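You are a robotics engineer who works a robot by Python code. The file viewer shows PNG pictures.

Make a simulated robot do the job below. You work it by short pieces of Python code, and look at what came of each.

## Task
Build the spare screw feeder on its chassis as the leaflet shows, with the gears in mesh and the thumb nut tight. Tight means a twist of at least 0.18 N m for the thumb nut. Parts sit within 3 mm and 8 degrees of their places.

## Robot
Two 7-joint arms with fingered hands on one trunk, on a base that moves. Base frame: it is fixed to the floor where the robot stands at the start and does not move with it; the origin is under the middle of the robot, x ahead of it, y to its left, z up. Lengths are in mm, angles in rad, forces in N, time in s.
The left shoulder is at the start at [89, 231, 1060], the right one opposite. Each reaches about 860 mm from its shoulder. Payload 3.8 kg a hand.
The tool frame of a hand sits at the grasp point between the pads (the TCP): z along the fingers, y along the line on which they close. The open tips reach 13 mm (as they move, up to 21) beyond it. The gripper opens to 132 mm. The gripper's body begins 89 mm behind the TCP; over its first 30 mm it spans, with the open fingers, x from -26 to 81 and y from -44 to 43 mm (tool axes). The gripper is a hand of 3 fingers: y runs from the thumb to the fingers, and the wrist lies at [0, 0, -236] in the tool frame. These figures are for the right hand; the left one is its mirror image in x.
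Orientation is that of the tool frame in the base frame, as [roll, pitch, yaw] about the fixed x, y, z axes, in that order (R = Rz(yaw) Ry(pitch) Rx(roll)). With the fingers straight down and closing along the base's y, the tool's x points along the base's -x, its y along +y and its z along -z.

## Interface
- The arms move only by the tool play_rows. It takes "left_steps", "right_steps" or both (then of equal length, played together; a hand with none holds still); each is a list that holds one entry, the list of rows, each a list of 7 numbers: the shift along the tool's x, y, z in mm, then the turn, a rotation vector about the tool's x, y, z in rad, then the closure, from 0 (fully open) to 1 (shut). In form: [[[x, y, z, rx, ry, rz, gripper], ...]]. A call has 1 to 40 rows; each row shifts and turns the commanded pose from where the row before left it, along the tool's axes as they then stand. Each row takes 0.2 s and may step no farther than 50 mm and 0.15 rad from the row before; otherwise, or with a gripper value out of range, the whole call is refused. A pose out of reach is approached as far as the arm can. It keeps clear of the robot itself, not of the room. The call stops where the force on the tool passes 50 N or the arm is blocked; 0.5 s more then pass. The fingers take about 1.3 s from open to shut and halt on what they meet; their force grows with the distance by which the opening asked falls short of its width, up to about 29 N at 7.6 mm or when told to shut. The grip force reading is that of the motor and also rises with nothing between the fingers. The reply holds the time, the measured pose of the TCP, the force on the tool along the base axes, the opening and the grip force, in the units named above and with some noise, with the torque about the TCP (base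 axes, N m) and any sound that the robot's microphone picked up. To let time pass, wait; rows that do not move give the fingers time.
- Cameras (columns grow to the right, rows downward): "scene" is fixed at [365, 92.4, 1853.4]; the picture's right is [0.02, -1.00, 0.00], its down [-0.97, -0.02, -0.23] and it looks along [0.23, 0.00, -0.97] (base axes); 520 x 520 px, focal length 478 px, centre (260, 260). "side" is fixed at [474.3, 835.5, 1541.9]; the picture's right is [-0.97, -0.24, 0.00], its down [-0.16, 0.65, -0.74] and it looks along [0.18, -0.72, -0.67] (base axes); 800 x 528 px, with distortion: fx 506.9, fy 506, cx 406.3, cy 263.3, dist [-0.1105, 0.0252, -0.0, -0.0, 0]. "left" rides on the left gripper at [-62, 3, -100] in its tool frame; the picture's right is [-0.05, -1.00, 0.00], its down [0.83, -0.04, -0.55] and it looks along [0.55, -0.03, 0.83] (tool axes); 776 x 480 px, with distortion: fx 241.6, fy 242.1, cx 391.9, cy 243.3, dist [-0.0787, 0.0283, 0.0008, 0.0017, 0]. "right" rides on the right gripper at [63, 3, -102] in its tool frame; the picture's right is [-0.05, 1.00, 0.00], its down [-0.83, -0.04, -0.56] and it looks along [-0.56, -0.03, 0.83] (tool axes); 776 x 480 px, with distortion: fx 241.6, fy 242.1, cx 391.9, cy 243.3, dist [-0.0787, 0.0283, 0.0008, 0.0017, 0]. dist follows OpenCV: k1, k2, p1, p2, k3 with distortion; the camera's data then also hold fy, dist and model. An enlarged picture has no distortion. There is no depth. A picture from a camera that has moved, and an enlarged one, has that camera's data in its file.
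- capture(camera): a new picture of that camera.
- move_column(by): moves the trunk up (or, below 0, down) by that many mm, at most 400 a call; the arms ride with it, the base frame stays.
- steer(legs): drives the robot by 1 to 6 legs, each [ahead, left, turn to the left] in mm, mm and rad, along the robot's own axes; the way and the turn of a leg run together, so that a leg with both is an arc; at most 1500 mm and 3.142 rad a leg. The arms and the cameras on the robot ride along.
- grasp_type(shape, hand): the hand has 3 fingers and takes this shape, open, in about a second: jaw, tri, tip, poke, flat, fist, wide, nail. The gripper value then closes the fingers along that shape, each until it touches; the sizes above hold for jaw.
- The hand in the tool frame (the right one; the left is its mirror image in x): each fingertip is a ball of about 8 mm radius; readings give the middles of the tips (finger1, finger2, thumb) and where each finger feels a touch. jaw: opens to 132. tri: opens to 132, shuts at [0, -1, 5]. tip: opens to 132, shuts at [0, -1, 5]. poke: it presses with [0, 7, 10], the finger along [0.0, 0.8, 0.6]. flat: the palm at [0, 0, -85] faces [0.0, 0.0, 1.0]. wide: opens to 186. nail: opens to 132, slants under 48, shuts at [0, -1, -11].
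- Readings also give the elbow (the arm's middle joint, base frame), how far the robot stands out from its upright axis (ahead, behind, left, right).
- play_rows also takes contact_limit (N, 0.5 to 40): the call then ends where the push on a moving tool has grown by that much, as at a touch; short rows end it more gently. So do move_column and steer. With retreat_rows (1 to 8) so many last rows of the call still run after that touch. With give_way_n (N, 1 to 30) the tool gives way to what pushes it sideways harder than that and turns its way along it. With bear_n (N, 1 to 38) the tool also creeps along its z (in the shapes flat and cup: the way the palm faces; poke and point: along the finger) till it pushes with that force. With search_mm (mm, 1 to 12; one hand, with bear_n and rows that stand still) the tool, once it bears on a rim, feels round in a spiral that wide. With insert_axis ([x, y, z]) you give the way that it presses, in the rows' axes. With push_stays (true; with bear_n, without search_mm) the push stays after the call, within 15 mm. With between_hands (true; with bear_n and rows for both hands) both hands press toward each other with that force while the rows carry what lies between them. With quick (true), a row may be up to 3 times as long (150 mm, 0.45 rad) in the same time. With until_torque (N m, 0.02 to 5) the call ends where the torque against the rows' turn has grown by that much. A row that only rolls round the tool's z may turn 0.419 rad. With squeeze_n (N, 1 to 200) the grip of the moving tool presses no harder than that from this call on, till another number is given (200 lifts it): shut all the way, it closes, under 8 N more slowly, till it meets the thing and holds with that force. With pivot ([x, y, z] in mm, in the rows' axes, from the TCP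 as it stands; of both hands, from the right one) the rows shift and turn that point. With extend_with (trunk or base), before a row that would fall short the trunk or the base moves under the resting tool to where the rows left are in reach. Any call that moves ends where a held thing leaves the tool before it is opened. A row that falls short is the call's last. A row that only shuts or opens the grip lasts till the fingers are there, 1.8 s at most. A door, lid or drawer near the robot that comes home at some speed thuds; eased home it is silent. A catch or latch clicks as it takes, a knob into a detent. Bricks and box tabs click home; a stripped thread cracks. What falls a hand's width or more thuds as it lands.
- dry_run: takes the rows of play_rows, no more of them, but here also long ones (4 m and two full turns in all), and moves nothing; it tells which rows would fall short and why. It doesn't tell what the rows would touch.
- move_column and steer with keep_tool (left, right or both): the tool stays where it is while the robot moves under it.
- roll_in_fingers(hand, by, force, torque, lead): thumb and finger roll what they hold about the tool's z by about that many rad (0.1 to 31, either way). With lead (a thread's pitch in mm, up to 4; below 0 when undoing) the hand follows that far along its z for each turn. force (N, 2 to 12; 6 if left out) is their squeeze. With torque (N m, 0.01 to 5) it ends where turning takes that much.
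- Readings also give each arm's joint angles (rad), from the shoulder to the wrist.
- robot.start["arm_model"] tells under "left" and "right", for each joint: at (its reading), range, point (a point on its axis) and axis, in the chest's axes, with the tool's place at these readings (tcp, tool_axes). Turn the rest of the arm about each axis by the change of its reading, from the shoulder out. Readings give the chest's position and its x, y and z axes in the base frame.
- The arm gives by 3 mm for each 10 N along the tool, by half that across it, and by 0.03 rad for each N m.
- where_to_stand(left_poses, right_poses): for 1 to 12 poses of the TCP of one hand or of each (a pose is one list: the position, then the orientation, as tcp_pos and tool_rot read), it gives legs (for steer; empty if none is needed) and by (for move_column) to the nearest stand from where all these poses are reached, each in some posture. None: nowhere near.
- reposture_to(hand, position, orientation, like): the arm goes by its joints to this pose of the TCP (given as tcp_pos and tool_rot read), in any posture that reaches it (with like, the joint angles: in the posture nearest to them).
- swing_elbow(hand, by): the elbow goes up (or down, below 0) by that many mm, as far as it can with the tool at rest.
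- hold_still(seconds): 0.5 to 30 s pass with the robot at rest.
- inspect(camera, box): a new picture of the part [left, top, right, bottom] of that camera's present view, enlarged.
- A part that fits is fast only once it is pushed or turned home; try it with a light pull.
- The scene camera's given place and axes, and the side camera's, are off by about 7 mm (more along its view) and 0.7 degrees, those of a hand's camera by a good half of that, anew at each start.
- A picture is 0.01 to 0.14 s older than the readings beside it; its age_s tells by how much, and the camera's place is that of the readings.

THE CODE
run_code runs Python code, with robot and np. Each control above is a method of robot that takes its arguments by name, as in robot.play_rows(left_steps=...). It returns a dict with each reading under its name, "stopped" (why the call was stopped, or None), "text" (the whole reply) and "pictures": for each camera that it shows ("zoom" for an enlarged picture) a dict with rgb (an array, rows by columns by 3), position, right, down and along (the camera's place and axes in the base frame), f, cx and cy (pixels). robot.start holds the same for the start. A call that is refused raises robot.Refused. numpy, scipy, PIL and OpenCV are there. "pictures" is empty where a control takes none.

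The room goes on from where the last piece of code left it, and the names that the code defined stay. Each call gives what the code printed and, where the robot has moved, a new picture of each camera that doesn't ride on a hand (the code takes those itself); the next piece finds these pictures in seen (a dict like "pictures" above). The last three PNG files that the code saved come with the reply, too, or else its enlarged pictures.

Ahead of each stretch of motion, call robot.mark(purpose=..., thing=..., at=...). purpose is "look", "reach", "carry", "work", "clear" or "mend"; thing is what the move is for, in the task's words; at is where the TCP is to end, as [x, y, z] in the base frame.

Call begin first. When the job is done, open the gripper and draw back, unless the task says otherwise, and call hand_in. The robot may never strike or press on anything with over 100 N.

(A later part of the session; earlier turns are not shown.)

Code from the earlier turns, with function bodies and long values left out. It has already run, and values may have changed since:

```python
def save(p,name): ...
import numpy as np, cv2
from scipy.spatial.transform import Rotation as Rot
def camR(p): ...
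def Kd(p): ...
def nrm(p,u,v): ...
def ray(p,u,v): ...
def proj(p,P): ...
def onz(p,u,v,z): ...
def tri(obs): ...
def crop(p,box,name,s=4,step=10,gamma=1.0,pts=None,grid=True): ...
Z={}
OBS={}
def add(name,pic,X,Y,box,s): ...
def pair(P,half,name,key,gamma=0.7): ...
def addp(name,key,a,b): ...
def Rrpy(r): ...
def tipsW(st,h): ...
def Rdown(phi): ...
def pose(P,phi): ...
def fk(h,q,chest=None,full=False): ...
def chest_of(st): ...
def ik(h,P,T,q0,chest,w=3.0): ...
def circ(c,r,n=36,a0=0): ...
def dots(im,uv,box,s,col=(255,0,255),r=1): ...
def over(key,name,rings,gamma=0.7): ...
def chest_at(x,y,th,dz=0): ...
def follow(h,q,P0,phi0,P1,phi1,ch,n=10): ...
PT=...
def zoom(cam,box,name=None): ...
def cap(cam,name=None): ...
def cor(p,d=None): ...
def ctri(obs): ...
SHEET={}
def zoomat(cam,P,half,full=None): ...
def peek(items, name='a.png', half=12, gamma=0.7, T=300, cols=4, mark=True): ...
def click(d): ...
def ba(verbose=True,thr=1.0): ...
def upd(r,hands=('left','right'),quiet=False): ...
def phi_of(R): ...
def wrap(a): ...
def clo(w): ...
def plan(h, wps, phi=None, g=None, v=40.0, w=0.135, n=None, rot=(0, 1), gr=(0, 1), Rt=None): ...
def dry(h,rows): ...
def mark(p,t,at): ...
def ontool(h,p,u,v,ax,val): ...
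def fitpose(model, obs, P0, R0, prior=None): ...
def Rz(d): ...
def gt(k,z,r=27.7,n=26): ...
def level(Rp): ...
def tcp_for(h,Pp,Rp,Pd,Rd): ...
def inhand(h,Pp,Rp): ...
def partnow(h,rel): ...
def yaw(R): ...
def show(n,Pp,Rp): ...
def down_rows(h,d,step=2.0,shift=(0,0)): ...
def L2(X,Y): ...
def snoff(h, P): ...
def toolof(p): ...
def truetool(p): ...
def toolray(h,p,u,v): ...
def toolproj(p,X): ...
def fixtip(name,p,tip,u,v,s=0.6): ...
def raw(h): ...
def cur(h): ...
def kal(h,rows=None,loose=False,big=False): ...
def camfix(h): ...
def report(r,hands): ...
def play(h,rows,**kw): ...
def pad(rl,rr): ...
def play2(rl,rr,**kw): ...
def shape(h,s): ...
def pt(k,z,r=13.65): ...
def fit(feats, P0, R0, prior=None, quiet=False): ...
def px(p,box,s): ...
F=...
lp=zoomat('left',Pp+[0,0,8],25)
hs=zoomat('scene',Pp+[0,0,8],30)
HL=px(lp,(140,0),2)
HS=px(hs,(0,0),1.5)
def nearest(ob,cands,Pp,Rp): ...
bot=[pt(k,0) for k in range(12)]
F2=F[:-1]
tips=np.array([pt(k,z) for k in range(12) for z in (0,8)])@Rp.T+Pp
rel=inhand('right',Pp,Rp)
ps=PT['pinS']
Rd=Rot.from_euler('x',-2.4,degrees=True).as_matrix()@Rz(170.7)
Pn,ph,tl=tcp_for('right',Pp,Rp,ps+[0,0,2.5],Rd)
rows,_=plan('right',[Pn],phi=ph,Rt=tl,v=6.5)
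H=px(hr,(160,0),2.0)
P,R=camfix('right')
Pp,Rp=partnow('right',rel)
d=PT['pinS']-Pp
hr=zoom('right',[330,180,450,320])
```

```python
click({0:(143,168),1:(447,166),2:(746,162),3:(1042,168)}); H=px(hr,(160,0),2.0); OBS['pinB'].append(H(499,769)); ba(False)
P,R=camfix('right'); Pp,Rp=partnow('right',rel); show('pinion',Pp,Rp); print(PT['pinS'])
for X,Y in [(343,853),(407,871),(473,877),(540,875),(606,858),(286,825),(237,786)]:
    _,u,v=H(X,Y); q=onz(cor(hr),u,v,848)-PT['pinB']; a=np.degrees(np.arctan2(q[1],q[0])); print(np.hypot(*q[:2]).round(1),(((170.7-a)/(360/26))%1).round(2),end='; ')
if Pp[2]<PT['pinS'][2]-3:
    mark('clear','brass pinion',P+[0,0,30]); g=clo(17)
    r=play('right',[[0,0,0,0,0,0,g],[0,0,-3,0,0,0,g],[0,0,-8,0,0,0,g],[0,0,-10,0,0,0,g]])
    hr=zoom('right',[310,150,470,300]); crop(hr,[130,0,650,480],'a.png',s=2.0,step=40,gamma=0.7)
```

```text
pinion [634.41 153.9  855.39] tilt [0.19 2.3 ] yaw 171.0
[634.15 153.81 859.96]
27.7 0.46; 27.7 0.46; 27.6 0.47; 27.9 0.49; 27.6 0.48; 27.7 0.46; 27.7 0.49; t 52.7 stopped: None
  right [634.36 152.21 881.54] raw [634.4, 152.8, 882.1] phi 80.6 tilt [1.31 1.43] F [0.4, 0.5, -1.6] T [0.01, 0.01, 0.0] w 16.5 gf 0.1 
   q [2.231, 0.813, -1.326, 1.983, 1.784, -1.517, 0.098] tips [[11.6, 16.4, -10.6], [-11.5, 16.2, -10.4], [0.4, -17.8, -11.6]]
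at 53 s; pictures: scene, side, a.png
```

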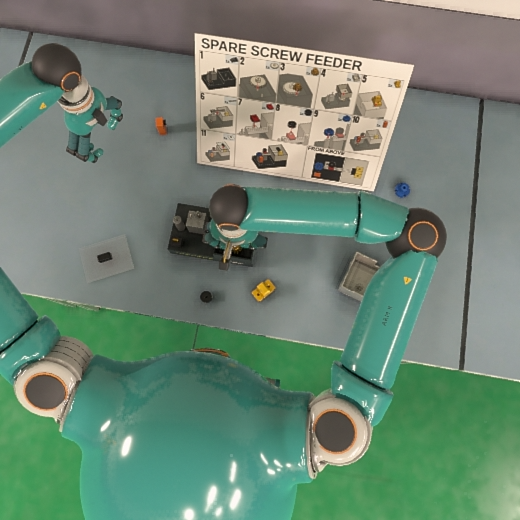

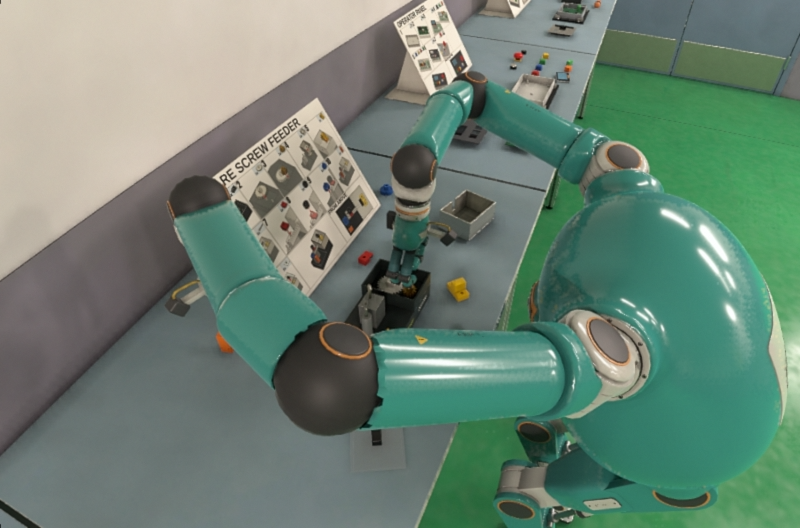

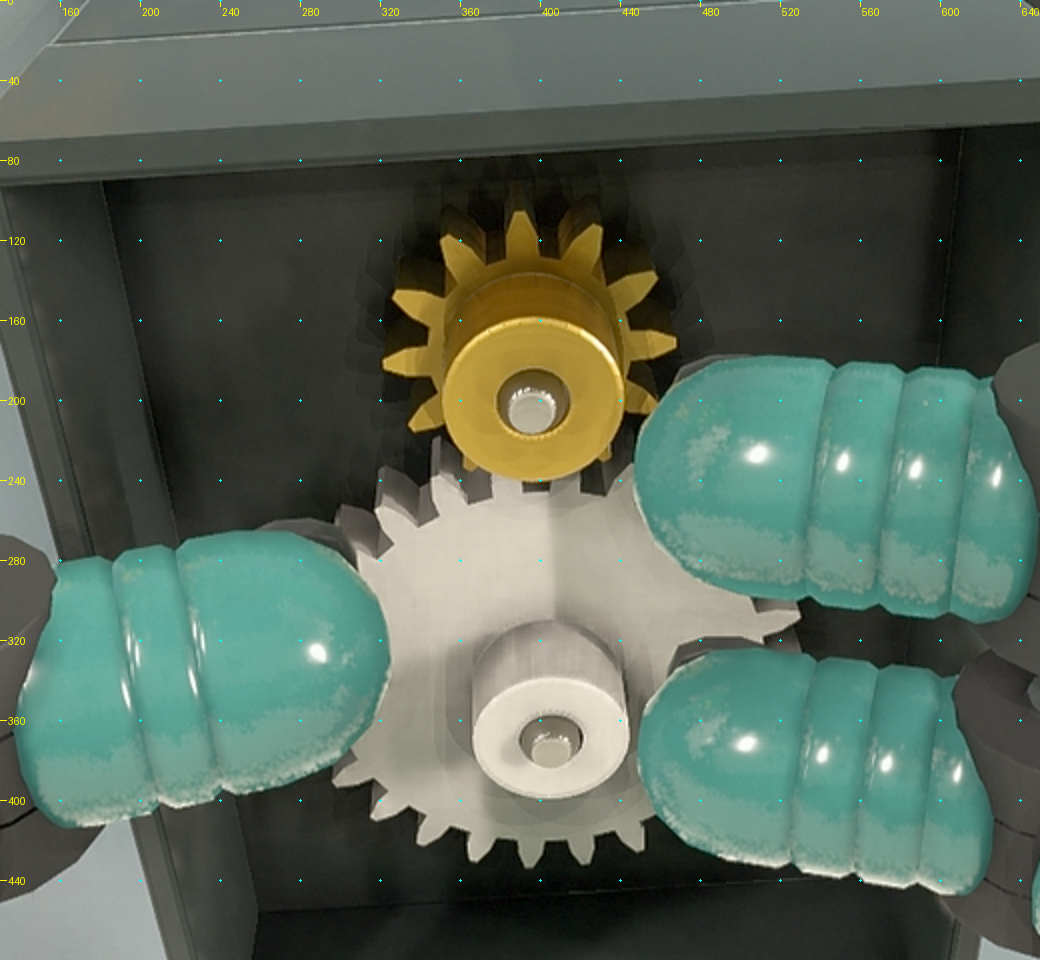

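```python
def frame(ps,i,j):
    ps=np.array([PT[k] for k in ps]); return ps.mean(0)
W=np.array([PT[k] for k in ['w_bl','w_br','w_fr','w_fl']]); WC=W.mean(0)
v=(W[0]-W[3]+W[1]-W[2])/2; u=(W[1]-W[0]+W[2]-W[3])/2
PSI=(np.degrees(np.arctan2(v[1],v[0]))+np.degrees(np.arctan2(u[1],u[0]))+90)/2
V=Rz(PSI)[:,0]; U=Rz(PSI-90)[:,0]; print(WC,PSI,np.linalg.norm(u),np.linalg.norm(v))
def uv(P): d=np.array(P)-WC; return np.array([d@U,d@V,P[2]])
for k in ['pinB','pinS','stud','dowel','post','tab','k_bl','k_fl','k_fr','bt_bl','bt_fl','bb_fl']: print(k,uv(PT[k]))
Hh=np.array([PT[k] for k in ['h_1','h_2','h_3','h_4']]); HC=Hh.mean(0); a=(Hh[0]-Hh[1]+Hh[3]-Hh[2])/2; b=(Hh[0]-Hh[3]+Hh[1]-Hh[2])/2
HPHI=(np.degrees(np.arctan2(a[1],a[0]))+np.degrees(np.arctan2(b[1],b[0]))+90)/2; print(HC,HPHI,np.linalg.norm(a),np.linalg.norm(b))
mark('reach','hopper',HC+[0,0,-12])
rows,_=plan('right',[[625,125,935],[590,-50,950],HC+[0,0,50]],phi=HPHI,g=0,v=38,gr=(0.2,0.9)); dry('right',rows); print(len(rows))
r=play('right',rows)
a=zoomat('side',(PT['pinB']+PT['pinS'])/2+[0,0,-8],45); crop(a,[100,0,700,525],'b.png',s=1.5,gamma=0.7,grid=False)
peek([('right',k) for k in ['h_1','h_2','h_3','h_4','railH','railh','blue','red']],name='a.png',half=8,T=300,cols=4)
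cap('right','c.png');
```

```text
[660.62 150.91 868.22] -9.152325932784706 84.2391663099907 109.30196644497603
pinB [  1.44  11.95 860.03]
pinS [  1.34 -26.59 859.96]
stud [-82.36  15.03 919.9 ]
dowel [-100.53   14.91  894.75]
post [-127.4     0.13  909.89]
tab [-127.18  -37.57  869.45]
k_bl [-107.32   25.7   887.81]
k_fl [-107.18   -7.78  888.24]
k_fr [-70.58  -7.78 887.9 ]
bt_bl [-146.63   54.2   839.37]
bt_fl [-146.48  -54.23  839.53]
bb_fl [-146.14  -54.23  803.7 ]
[ 563.52 -138.35  855.28] 64.80824921666135 109.58644677747411 84.54104060379348
dry: every row is in reach
right fingertips at the last pose, as now bent (base frame): [[558.0, -118.0, 914.0], [580.0, -128.0, 914.0], [554.0, -154.0, 916.0]]
13
t 55.7 stopped: None
  right [ 561.84 -137.23  904.49] raw [561.2, -137.2, 904.2] phi 64.7 tilt [ 0.46 -0.18] F [0.1, -0.3, 0.3] T [-0.02, -0.02, -0.01] w 130.5 gf 0.1 
   q [2.047, 1.803, -1.227, 2.304, 1.92, -1.581, -0.293] tips [[11.6, 73.9, 5.6], [-12.8, 74.6, 5.5], [-0.5, -73.9, 4.1]]
at 56 s; pictures: scene, side, b.png, a.png, c.png
```

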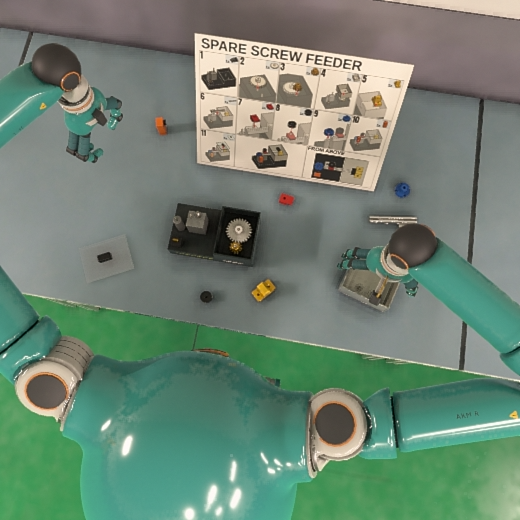

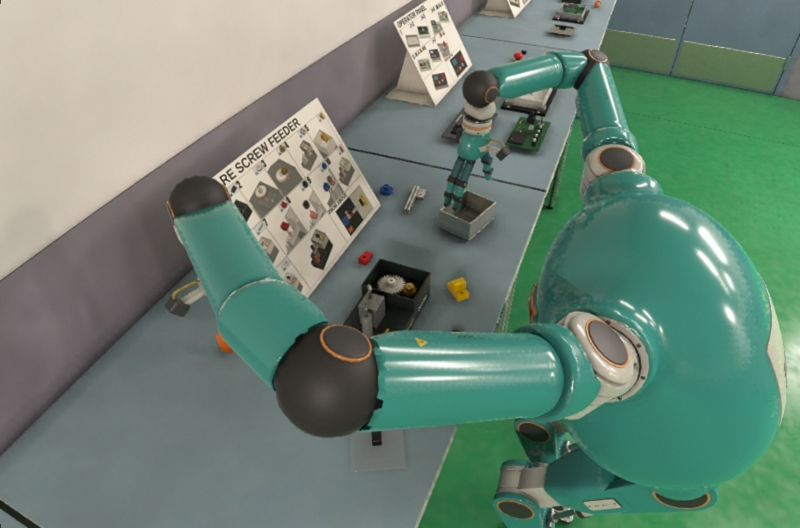

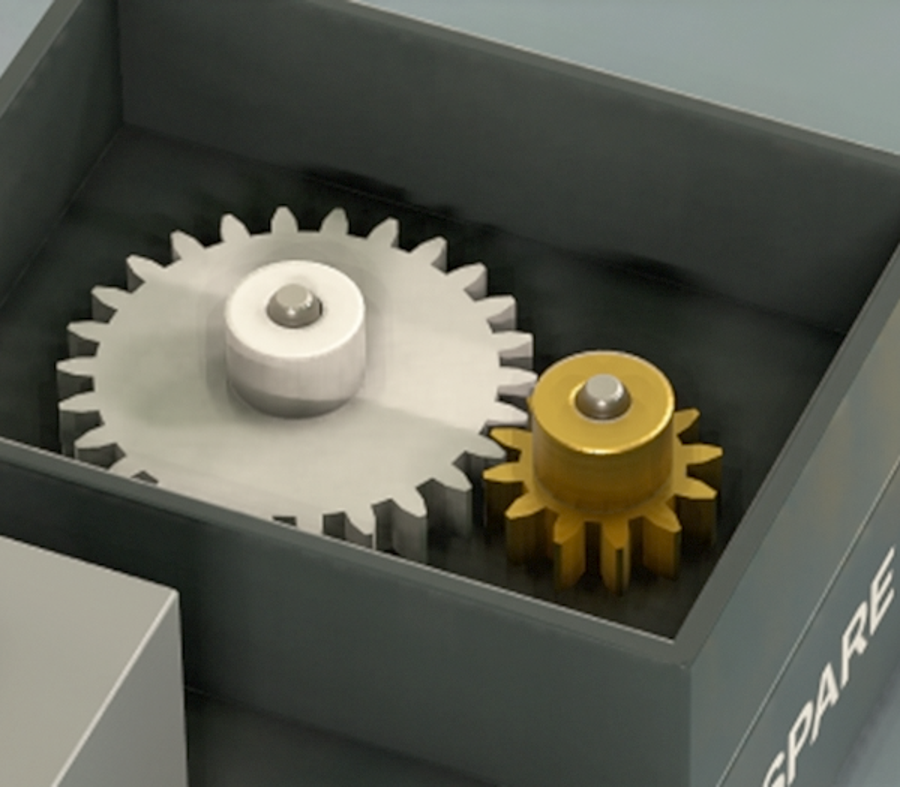

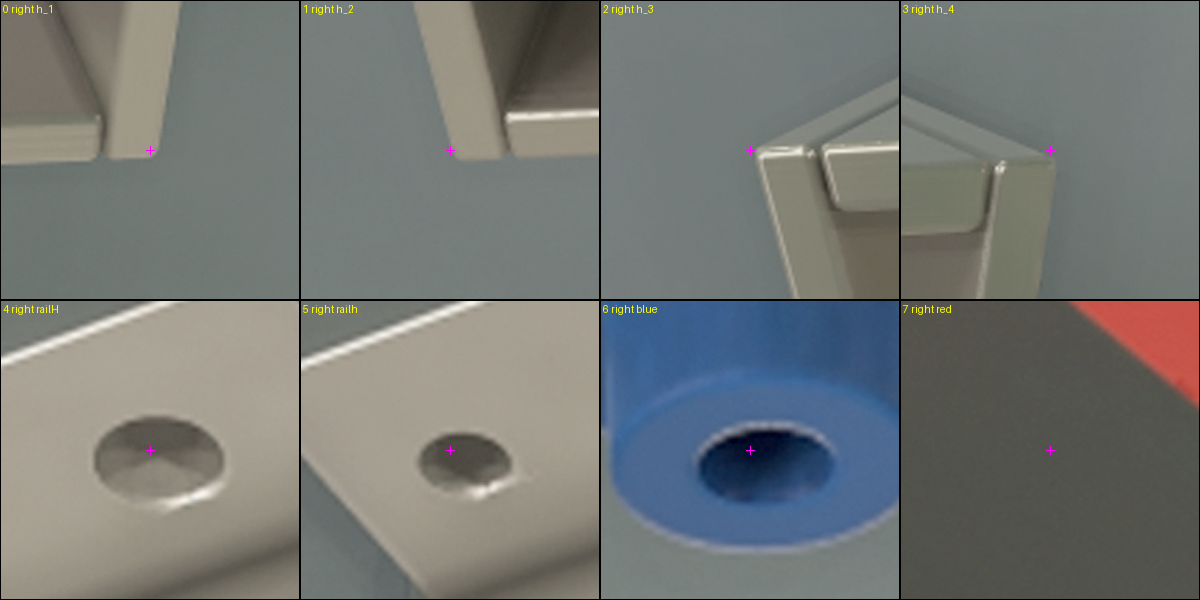

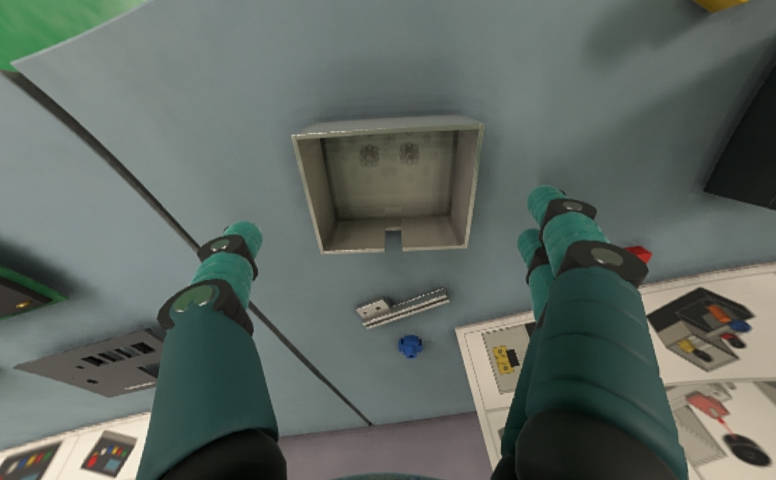

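```python
click({0:(157,158),1:(454,160),2:(755,147),3:(1056,160),4:(159,462),5:(465,464),6:(766,462)}); ba(); camfix('right')
hp=zoom('right',[340,125,440,185]); crop(hp,[0,0,776,480],'a.png',s=1.5,step=40,gamma=0.8)
shape('right','jaw')
Hh=np.array([PT[k] for k in ['h_1','h_2','h_3','h_4']]); HC=Hh.mean(0)
rows,_=plan('right',[HC+[0,0,-15]],phi=HPHI,v=20)
r=play('right',rows)
r=play('right',[[0,0,0,0,0,0,1.0]]*4,squeeze_n=18)
cap('right','b.png');
```

```text
scene [ 1.43 -0.09 -0.11  0.13 -5.74  4.71]
side [ 3.1  -2.24  3.2   0.69 -0.38  3.72]
left [ -0.4   -0.08 -12.05   0.17   3.65   3.66]
right [ 0.5  -0.4   5.62  2.7   0.79 -1.36]
rms 0.19 big: [('nr1', 'right', -1, 1.0)]
stop noise max [1.16 0.74 0.73 1.45 1.61 1.14]
t 56.6 stopped: None
  right [ 561.82 -137.12  904.3 ] raw [561.2, -137.0, 904.2] phi 64.6 tilt [ 0.44 -0.18] F [-0.4, 0.3, 0.8] T [0.01, 0.0, -0.01] w 132.0 gf 0.1 
   q [2.047, 1.801, -1.227, 2.304, 1.92, -1.581, -0.293] tips [[11.6, 73.9, 5.6], [-12.8, 74.6, 5.5], [-0.5, -73.9, 4.1]]
t 57.9 stopped: None
  right [ 563.85 -138.63  840.32] raw [563.6, -138.6, 839.8] phi 64.6 tilt [-0.25  0.16] F [0.3, 0.0, -0.3] T [-0.03, -0.01, 0.02] w 132.0 gf 0.0 
   q [1.876, 1.772, -1.299, 2.334, 1.754, -1.419, -0.284] tips [[11.6, 73.9, 5.6], [-12.8, 74.6, 5.5], [-0.5, -73.9, 4.1]]
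t 60.0 stopped: None
  right [ 563.85 -138.63  840.32] raw [563.6, -138.7, 839.4] phi 64.6 tilt [-0.17  0.25] F [-0.5, -0.3, 0.0] T [0.07, -0.04, 0.01] w 105.6 gf 18.3 
   q [1.874, 1.773, -1.3, 2.334, 1.754, -1.415, -0.286] tips [[11.3, 60.6, 4.0], [-12.4, 61.8, 5.2], [-0.2, -61.4, 4.4]]
  > left_mean force: [-0.14, 0.02, 0.18]
  > right_mean force: [-0.17, -0.09, 0.03]
  > right_touch: [[11.4, 55.4, 5.1], [-12.3, 55.3, 5.4], [-0.1, -55.0, 4.0]]
at 60 s; pictures: scene, side, a.png, b.png
```

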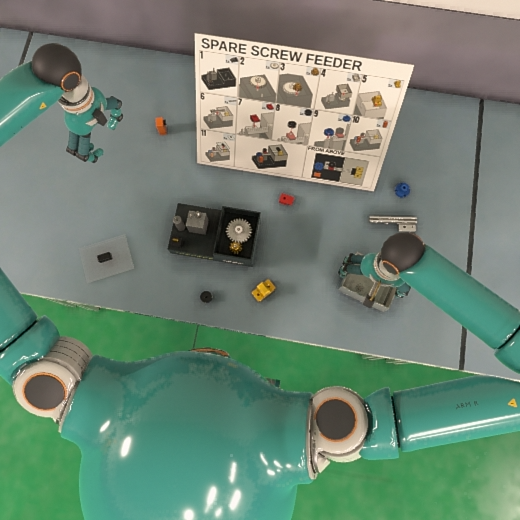

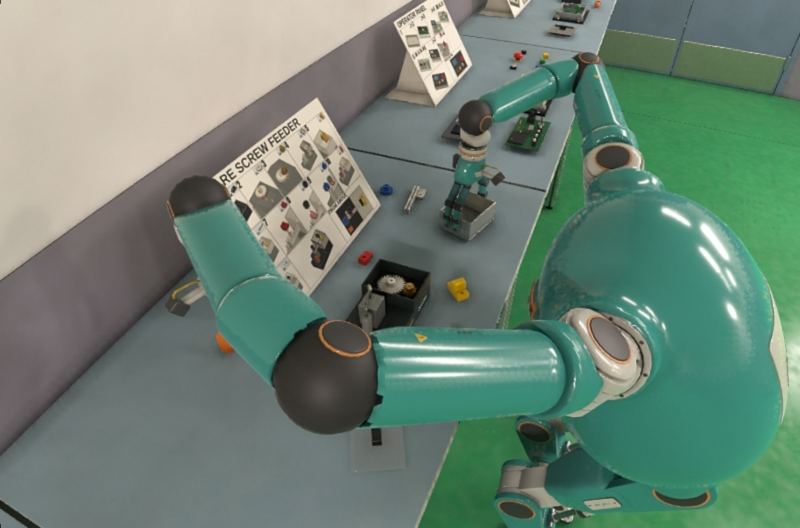

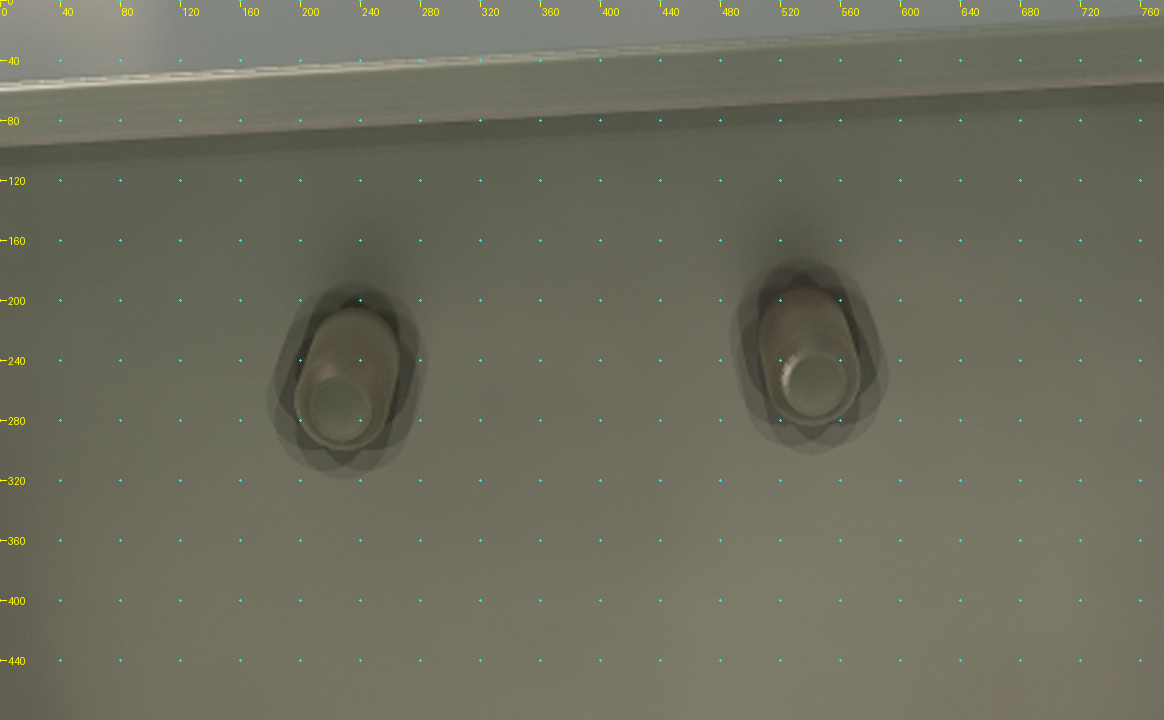

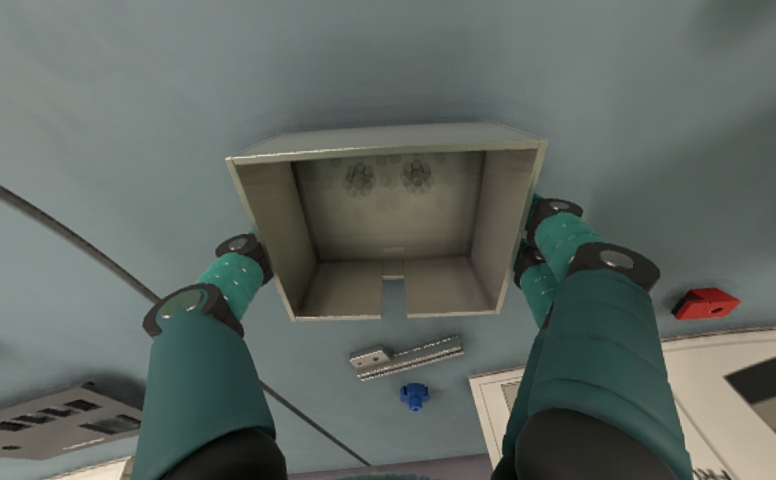

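```python
H=px(hp,(0,0),1.5); H2=px(Z['r_s'],(60,0),2.2)
Rh0=Rz(HPHI-180)
HPIN=[]
for a,b in [(H(340,406),H2(377,965)),(H(816,383),H2(273,916))]:
    X,e=ctri([a,b]); HPIN.append(Rh0.T@(X-HC)); print(HPIN[-1],e)
rel=inhand('right',HC,Rh0); print(rel[0])
Pn,ph,tl=tcp_for('right',HC,Rh0,np.r_[WC[:2],868.2+57.3+14],Rz(PSI)); print(Pn,ph,tl)
mark('carry','hopper',Pn-[0,0,18])
P,R=cur('right')
rows,_=plan('right',[P+[3,8,60],[620,20,945],Pn+[0,-10,14],Pn],phi=ph,v=32,rot=(0.12,0.9)); dry('right',rows); print(len(rows))
r=play('right',rows)
Ph,Rh=partnow('right',rel); show('hopper',Ph,Rh)
HCOR=np.array([[-55,42.5,0],[55,42.5,0],[55,-42.5,0],[-55,-42.5,0.]])
for i in range(4): PT['H%d'%i]=Ph+Rh@HCOR[i]; PT['HB%d'%i]=Ph+Rh@(HCOR[i]-[0,0,52])
peek([('right','H%d'%i) for i in range(4)]+[('right',k) for k in ['nut','red','stud','yh1']]+[('side','H0'),('side','H1'),('side','HB0'),('side','HB1')],name='a.png',half=8,T=300,cols=4)
cap('right','b.png'); a=zoomat('side',WC+[0,0,25],80); crop(a,[60,0,740,525],'c.png',s=1.5,gamma=0.7,grid=False);
```

```text
[ 15.   -18.06 -32.79] [0.03, 0.03]
[-15.02 -17.73 -33.49] [0.0, 0.0]
[  0.45   0.21 -15.1 ]
[660.85 151.26 924.4 ] 170.65484023550945 [-0.  0. -0.]
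dry: every row is in reach
right fingertips at the last pose, as now bent (base frame): [[598.0, 149.0, 920.0], [601.0, 173.0, 920.0], [720.0, 142.0, 919.0]]
21
t 64.7 stopped: None
  right [659.63 151.39 924.06] raw [659.3, 151.3, 923.6] phi 170.6 tilt [-0.23 -0.1 ] F [-1.2, 0.0, -3.5] T [0.03, 0.01, 0.0] w 105.5 gf 17.9 
   q [2.199, 0.754, -1.185, 1.815, 1.806, -1.705, -1.557] tips [[11.3, 60.6, 4.0], [-12.4, 61.8, 5.2], [-0.2, -61.4, 4.4]]
  > right_touch: [[11.5, 55.5, 5.0], [-11.2, 54.8, 4.2], [0.4, -55.6, 3.4]]
hopper [659.41 151.01 939.16] tilt [ 0.04 -0.13] yaw -9.2
at 65 s; pictures: scene, side, a.png, b.png, c.png
```

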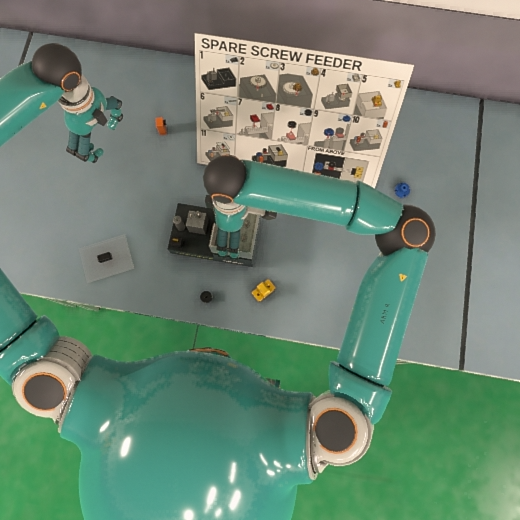

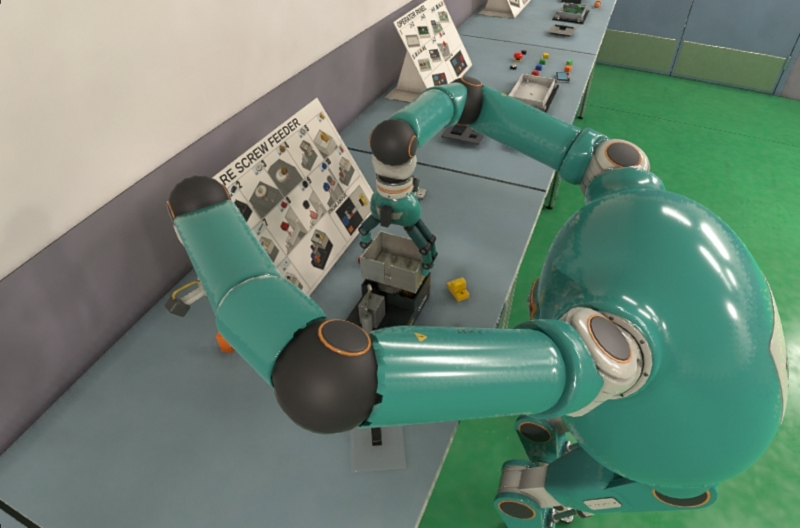

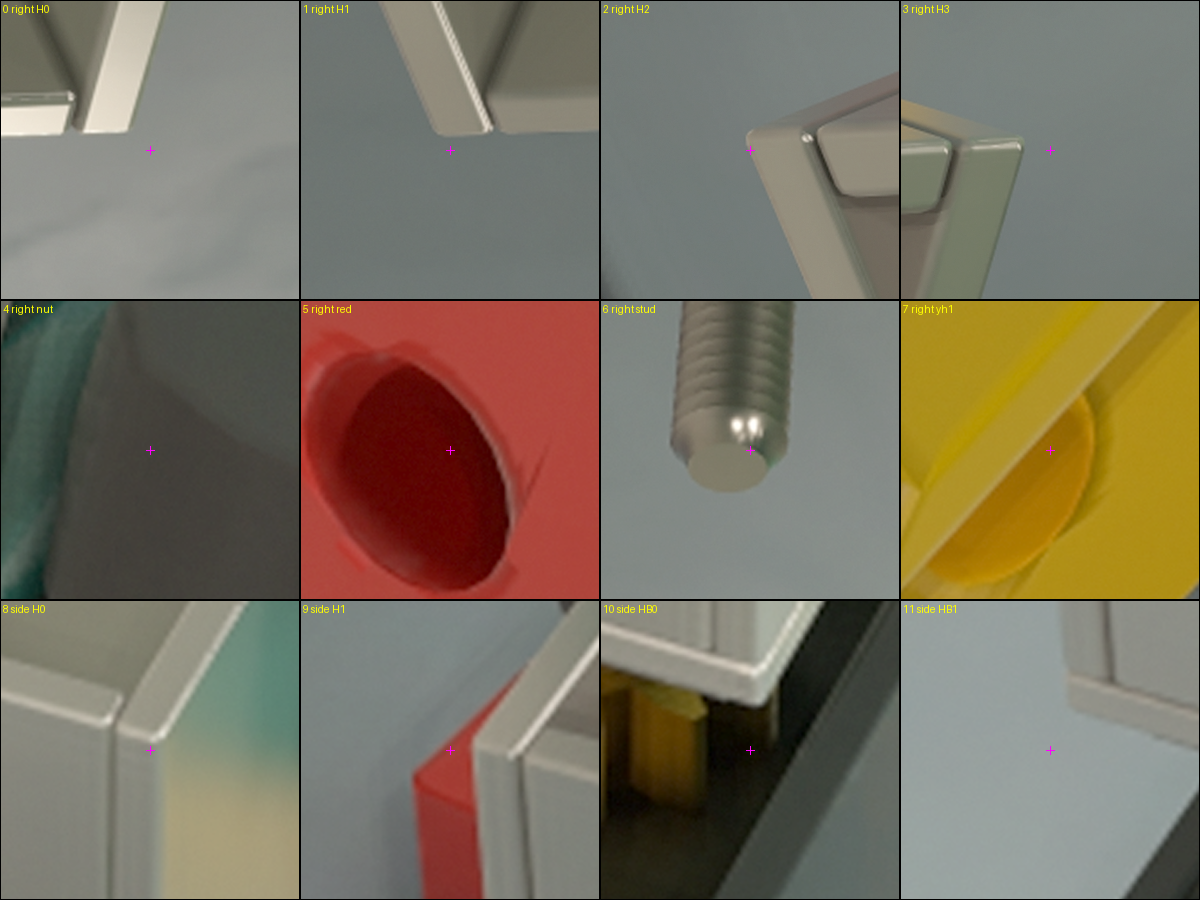

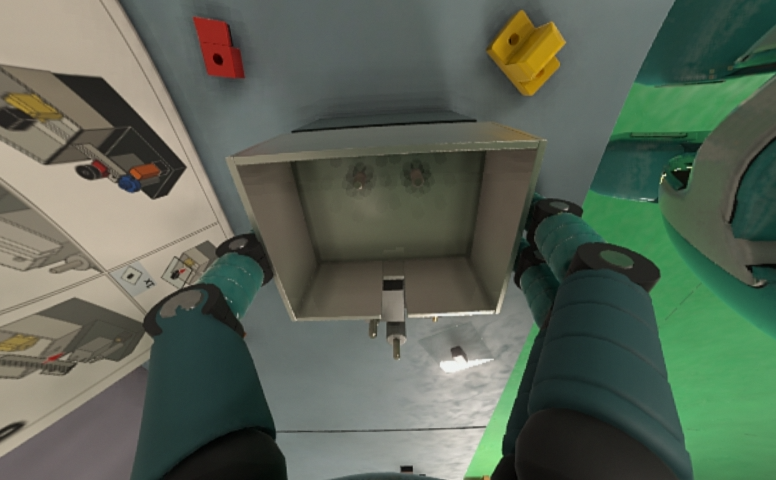

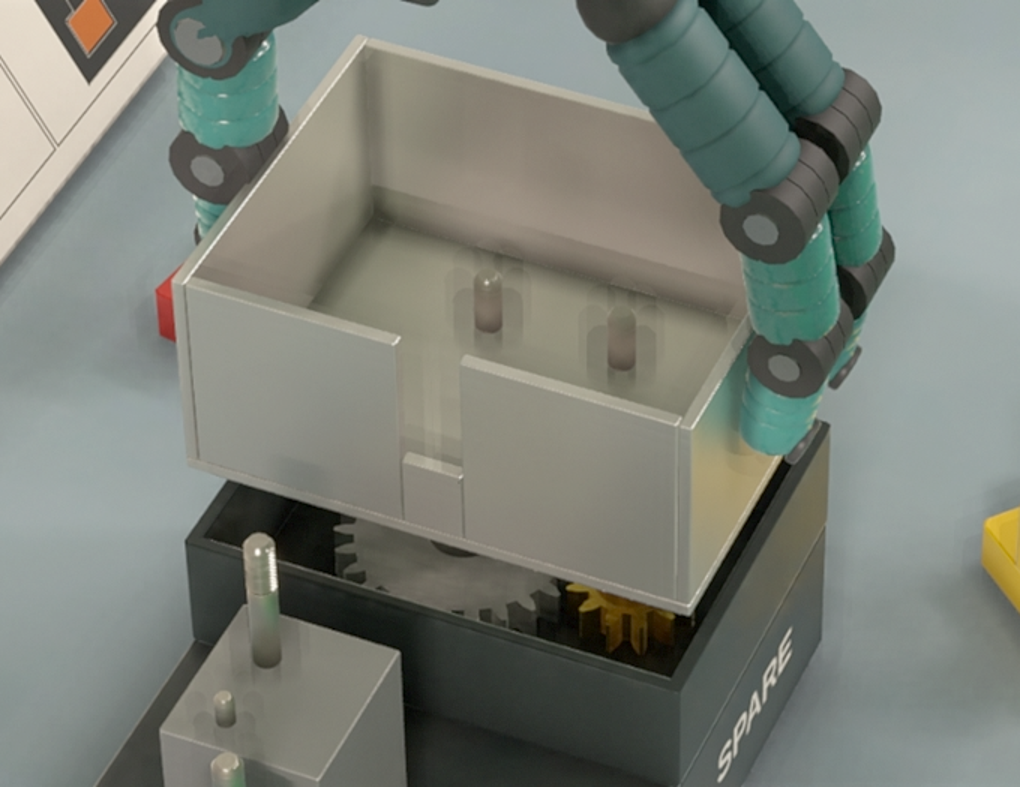

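```python
def got(i,X,Y):
    k,p,u,v,s,T,cols=SHEET[i]; return (p,u+(X-T*(i%cols)-T/2)/s,v+(Y-T*(i//cols)-T/2)/s)
click({5:(410,472),6:(727,467)})
HD=px(a,(60,0),1.5); OBS['w_fl'].append(HD(681,689)); OBS['w_bl'].append(HD(186,541)); OBS['stud'].append(HD(259,541))
ba(False); camfix('right')
F=[('p',HCOR[0],got(0,128,133)),('p',HCOR[1],got(1,437,135)),('p',HCOR[2],got(2,744,129)),('p',HCOR[3],got(3,1026,137)),('p',HCOR[0],got(8,160,741)),('p',HCOR[1],got(9,472,745)),('p',HCOR[2],HD(361,36)),('p',HCOR[0]-[0,0,50],got(10,764,707)),('p',HCOR[1]-[0,0,50],got(11,1068,708))]
Ph,Rh=fit(F,Ph,Rh); show('hopper',Ph,Rh); rel=inhand('right',Ph,Rh)
W=np.array([PT[k] for k in ['w_bl','w_br','w_fr','w_fl']]); WC=W.mean(0); print(WC)
Pn,ph,tl=tcp_for('right',Ph,Rh,np.r_[WC[:2],868.2+57.3+2.5],Rz(PSI)); print(Pn,ph,tl)
rows,_=plan('right',[Pn],phi=ph,Rt=tl,v=5)
rows+=down_rows('right',0.01)+down_rows('right',12,1.7)
r=play('right',rows,contact_limit=5); show('hopper',*partnow('right',rel))
a=zoomat('side',WC+[0,0,20],80); crop(a,[60,0,740,525],'c.png',s=1.5,gamma=0.7,grid=False);
```

```text
errs [0.38 0.42 0.4  0.36 0.28 0.17 0.53 0.74 0.52] sd [0.09 0.1  0.1  0.13 0.1  0.07]
hopper [658.85 149.82 938.33] tilt [ 0.05 -0.48] yaw -9.5
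[660.77 151.   868.35]
[660.8  152.26 913.73] 170.82654387160386 [-0.    0.01 -0.  ]
t 67.3 stopped: None
  right [661.02 152.15 902.23] raw [661.8, 152.0, 904.5] phi 170.9 tilt [-0.25 -0.57] F [-0.1, 0.7, -1.1] T [0.03, 0.04, -0.06] w 105.7 gf 17.8 
   q [2.166, 0.74, -1.206, 1.822, 1.766, -1.686, -1.56] tips [[11.3, 60.6, 4.0], [-12.4, 61.8, 5.2], [-0.2, -61.4, 4.4]]
  > right_touch: [[11.9, 56.1, 5.1], [-12.2, 54.8, 5.1], [-0.4, -54.7, 4.5]]
hopper [661.01 150.89 916.49] tilt [ 0.08 -0.  ] yaw -9.0
at 67 s; pictures: scene, side, c.png
```

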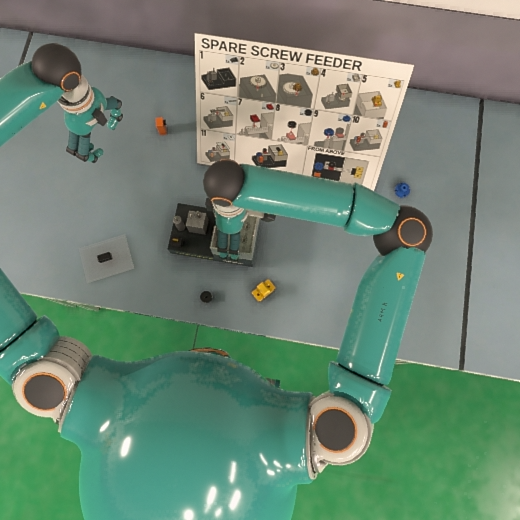

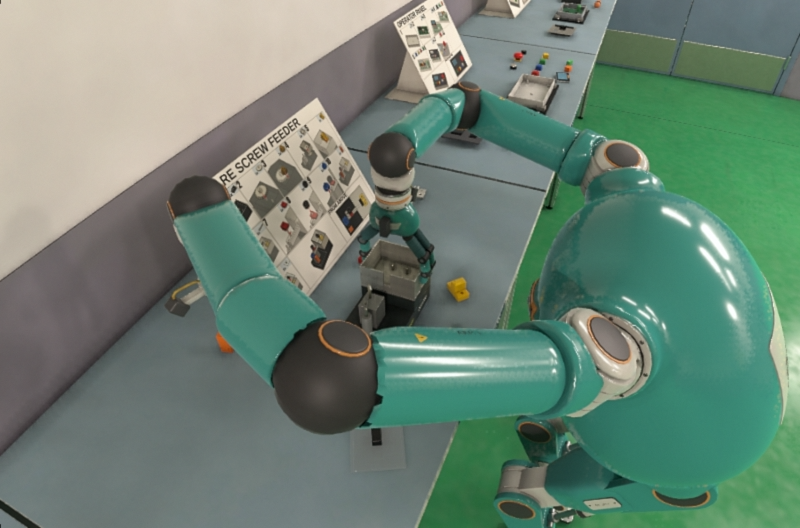

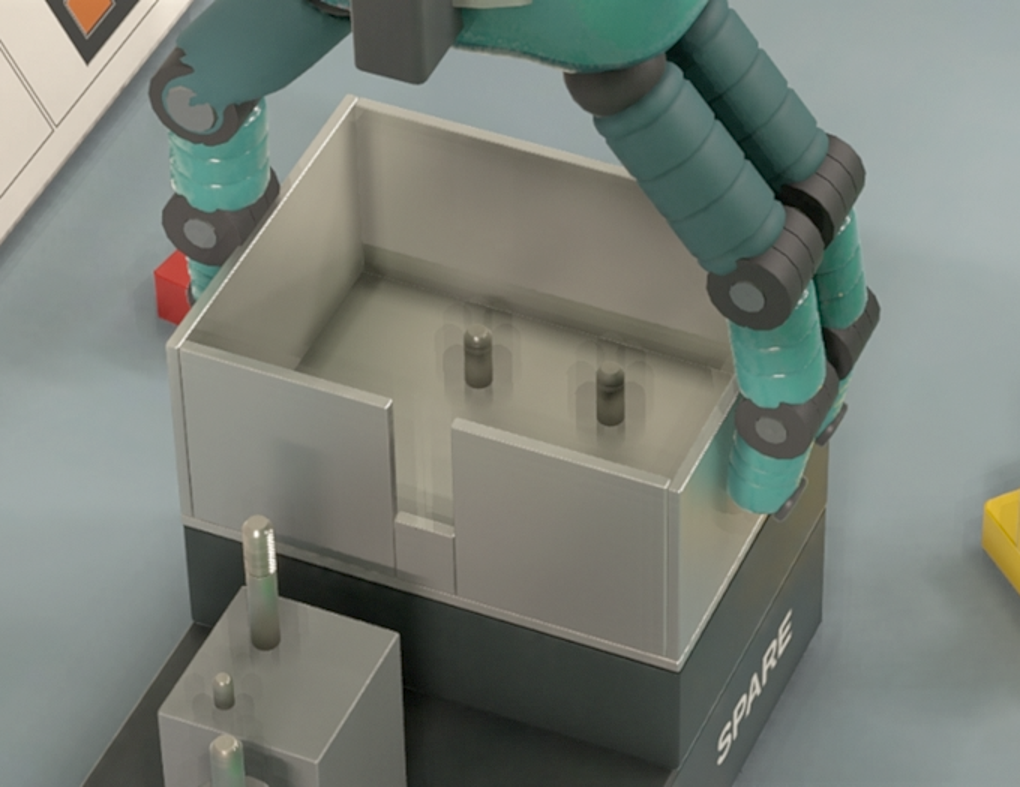

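```python
HD=px(a,(60,0),1.5)
for n,(X,Y),i in [('H0',(678,492),0),('H1',(167,347),1),('H2',(351,96),2)]:
    _,u,v=HD(X,Y); c=np.r_[WC[:2],0]+Rz(PSI)@HCOR[i]; o,d=ray(cor(a),u,v); t=((c-o)[:2]@d[:2])/(d[:2]@d[:2]); print(n,(o+t*d)-c)
b=zoomat('side',PT['w_fl']+[10,0,0],22); crop(b,[140,60,660,460],'a.png',s=1.6,gamma=0.6,grid=False)
b=zoomat('left',PT['w_bl']+[0,0,0],22); crop(b,[140,60,660,460],'b.png',s=1.6,gamma=0.6,grid=False);
```

```text
H0 [  0.74   0.17 918.62]
H1 [ -0.24  -0.09 917.28]
H2 [ -0.29  -0.09 917.18]
at 67 s; pictures: a.png, b.png
```

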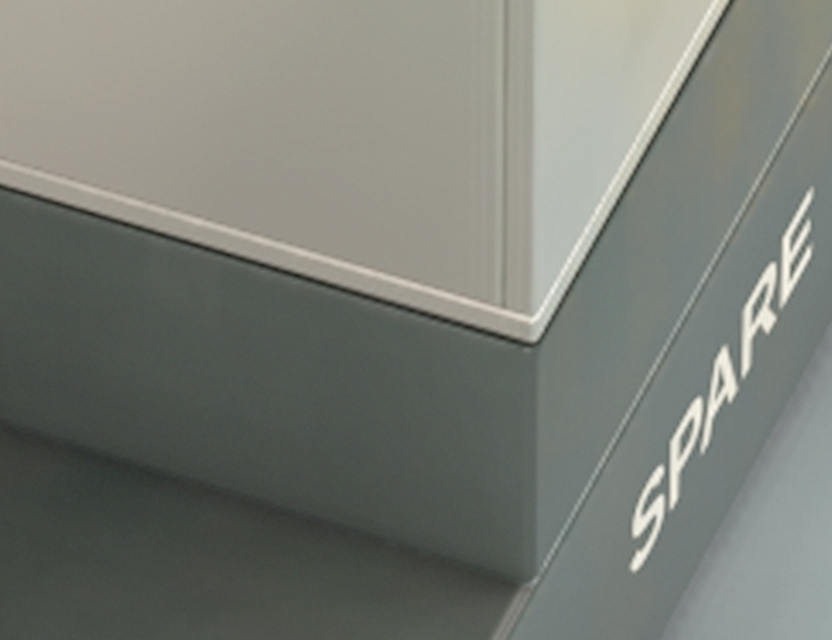

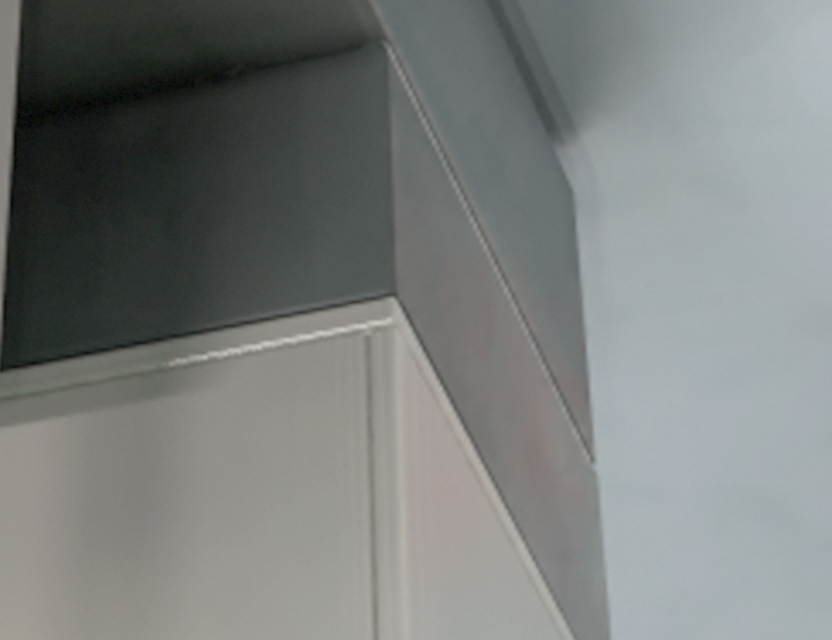

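```python
YT=np.array([PT['yt%d'%i] for i in (1,2,3,4)]); YC=YT.mean(0); a=(YT[0]-YT[1]+YT[3]-YT[2])/2; print(YC,np.degrees(np.arctan2(a[1],a[0])),np.linalg.norm(a),PT['yh1'],PT['yb'])
h1=PT['yh1']; h2=onz(cor(Z['yel_s']),337,203,h1[2]); d=h1-h2; YPHI=np.degrees(np.arctan2(d[1],d[0])); print(h2,YPHI,np.linalg.norm(d),(h1+h2)/2)
P,R=cur('right'); mark('clear','hopper',P+[0,0,45])
r=play('right',[[0,0,0,0,0,0,clo(124)],[0,0,-6,0,0,0,clo(124)],[0,0,-18,0,0,0,clo(124)],[0,0,-22,0,0,0,clo(124)]])
mark('reach','yellow block',np.r_[YC[:2],826])
rows,_=plan('right',[[610,125,960],np.r_[YC[:2]+[6,4],930],np.r_[YC[:2],872]],phi=YPHI,g=clo(36),v=30,gr=(0.1,0.7)); dry('right',rows); print(len(rows))
r=play('right',rows)
hr=zoom('right',[310,140,470,270]); crop(hr,[80,0,700,480],'a.png',s=2.0,step=40,gamma=0.9)
peek([('right',k) for k in ['bb_fr','w_fr','nut','red']]+[('scene','w_fr')],name='b.png',half=8,T=300,cols=5)
```

```text
[546.59  92.7  834.9 ] 40.19438196770279 19.934061143966645 [537.08 103.97 812.52] [522.08 102.19 800.18]
[555.85  81.   812.52] 129.25544866180525 29.664806012119623 [546.46  92.49 812.52]
t 69.4 stopped: None
  right [660.92 152.55 948.21] raw [660.5, 152.4, 947.8] phi 171.1 tilt [-0.25 -0.6 ] F [-0.1, 0.5, -0.1] T [-0.03, -0.02, 0.0] w 123.1 gf 0.1 
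   q [2.231, 0.74, -1.154, 1.772, 1.834, -1.758, -1.576] tips [[11.8, 70.0, 4.3], [-11.7, 70.4, 4.6], [0.3, -70.7, 3.7]]
dry: every row is in reach
right fingertips at the last pose, as now bent (base frame): [[494.0, 140.0, 867.0], [513.0, 155.0, 867.0], [593.0, 38.0, 868.0]]
9
t 71.6 stopped: None
  right [547.38  93.05 872.38] raw [547.6, 92.9, 871.8] phi 129.4 tilt [0.26 0.43] F [0.2, -0.9, 0.1] T [0.0, 0.03, -0.05] w 34.3 gf 0.0 
   q [2.147, 1.004, -1.234, 2.361, 1.812, -1.539, -0.574] tips [[11.8, 21.9, 6.0], [-11.9, 22.7, 4.7], [-0.2, -24.5, 2.9]]
at 72 s; pictures: scene, side, a.png, b.png
```

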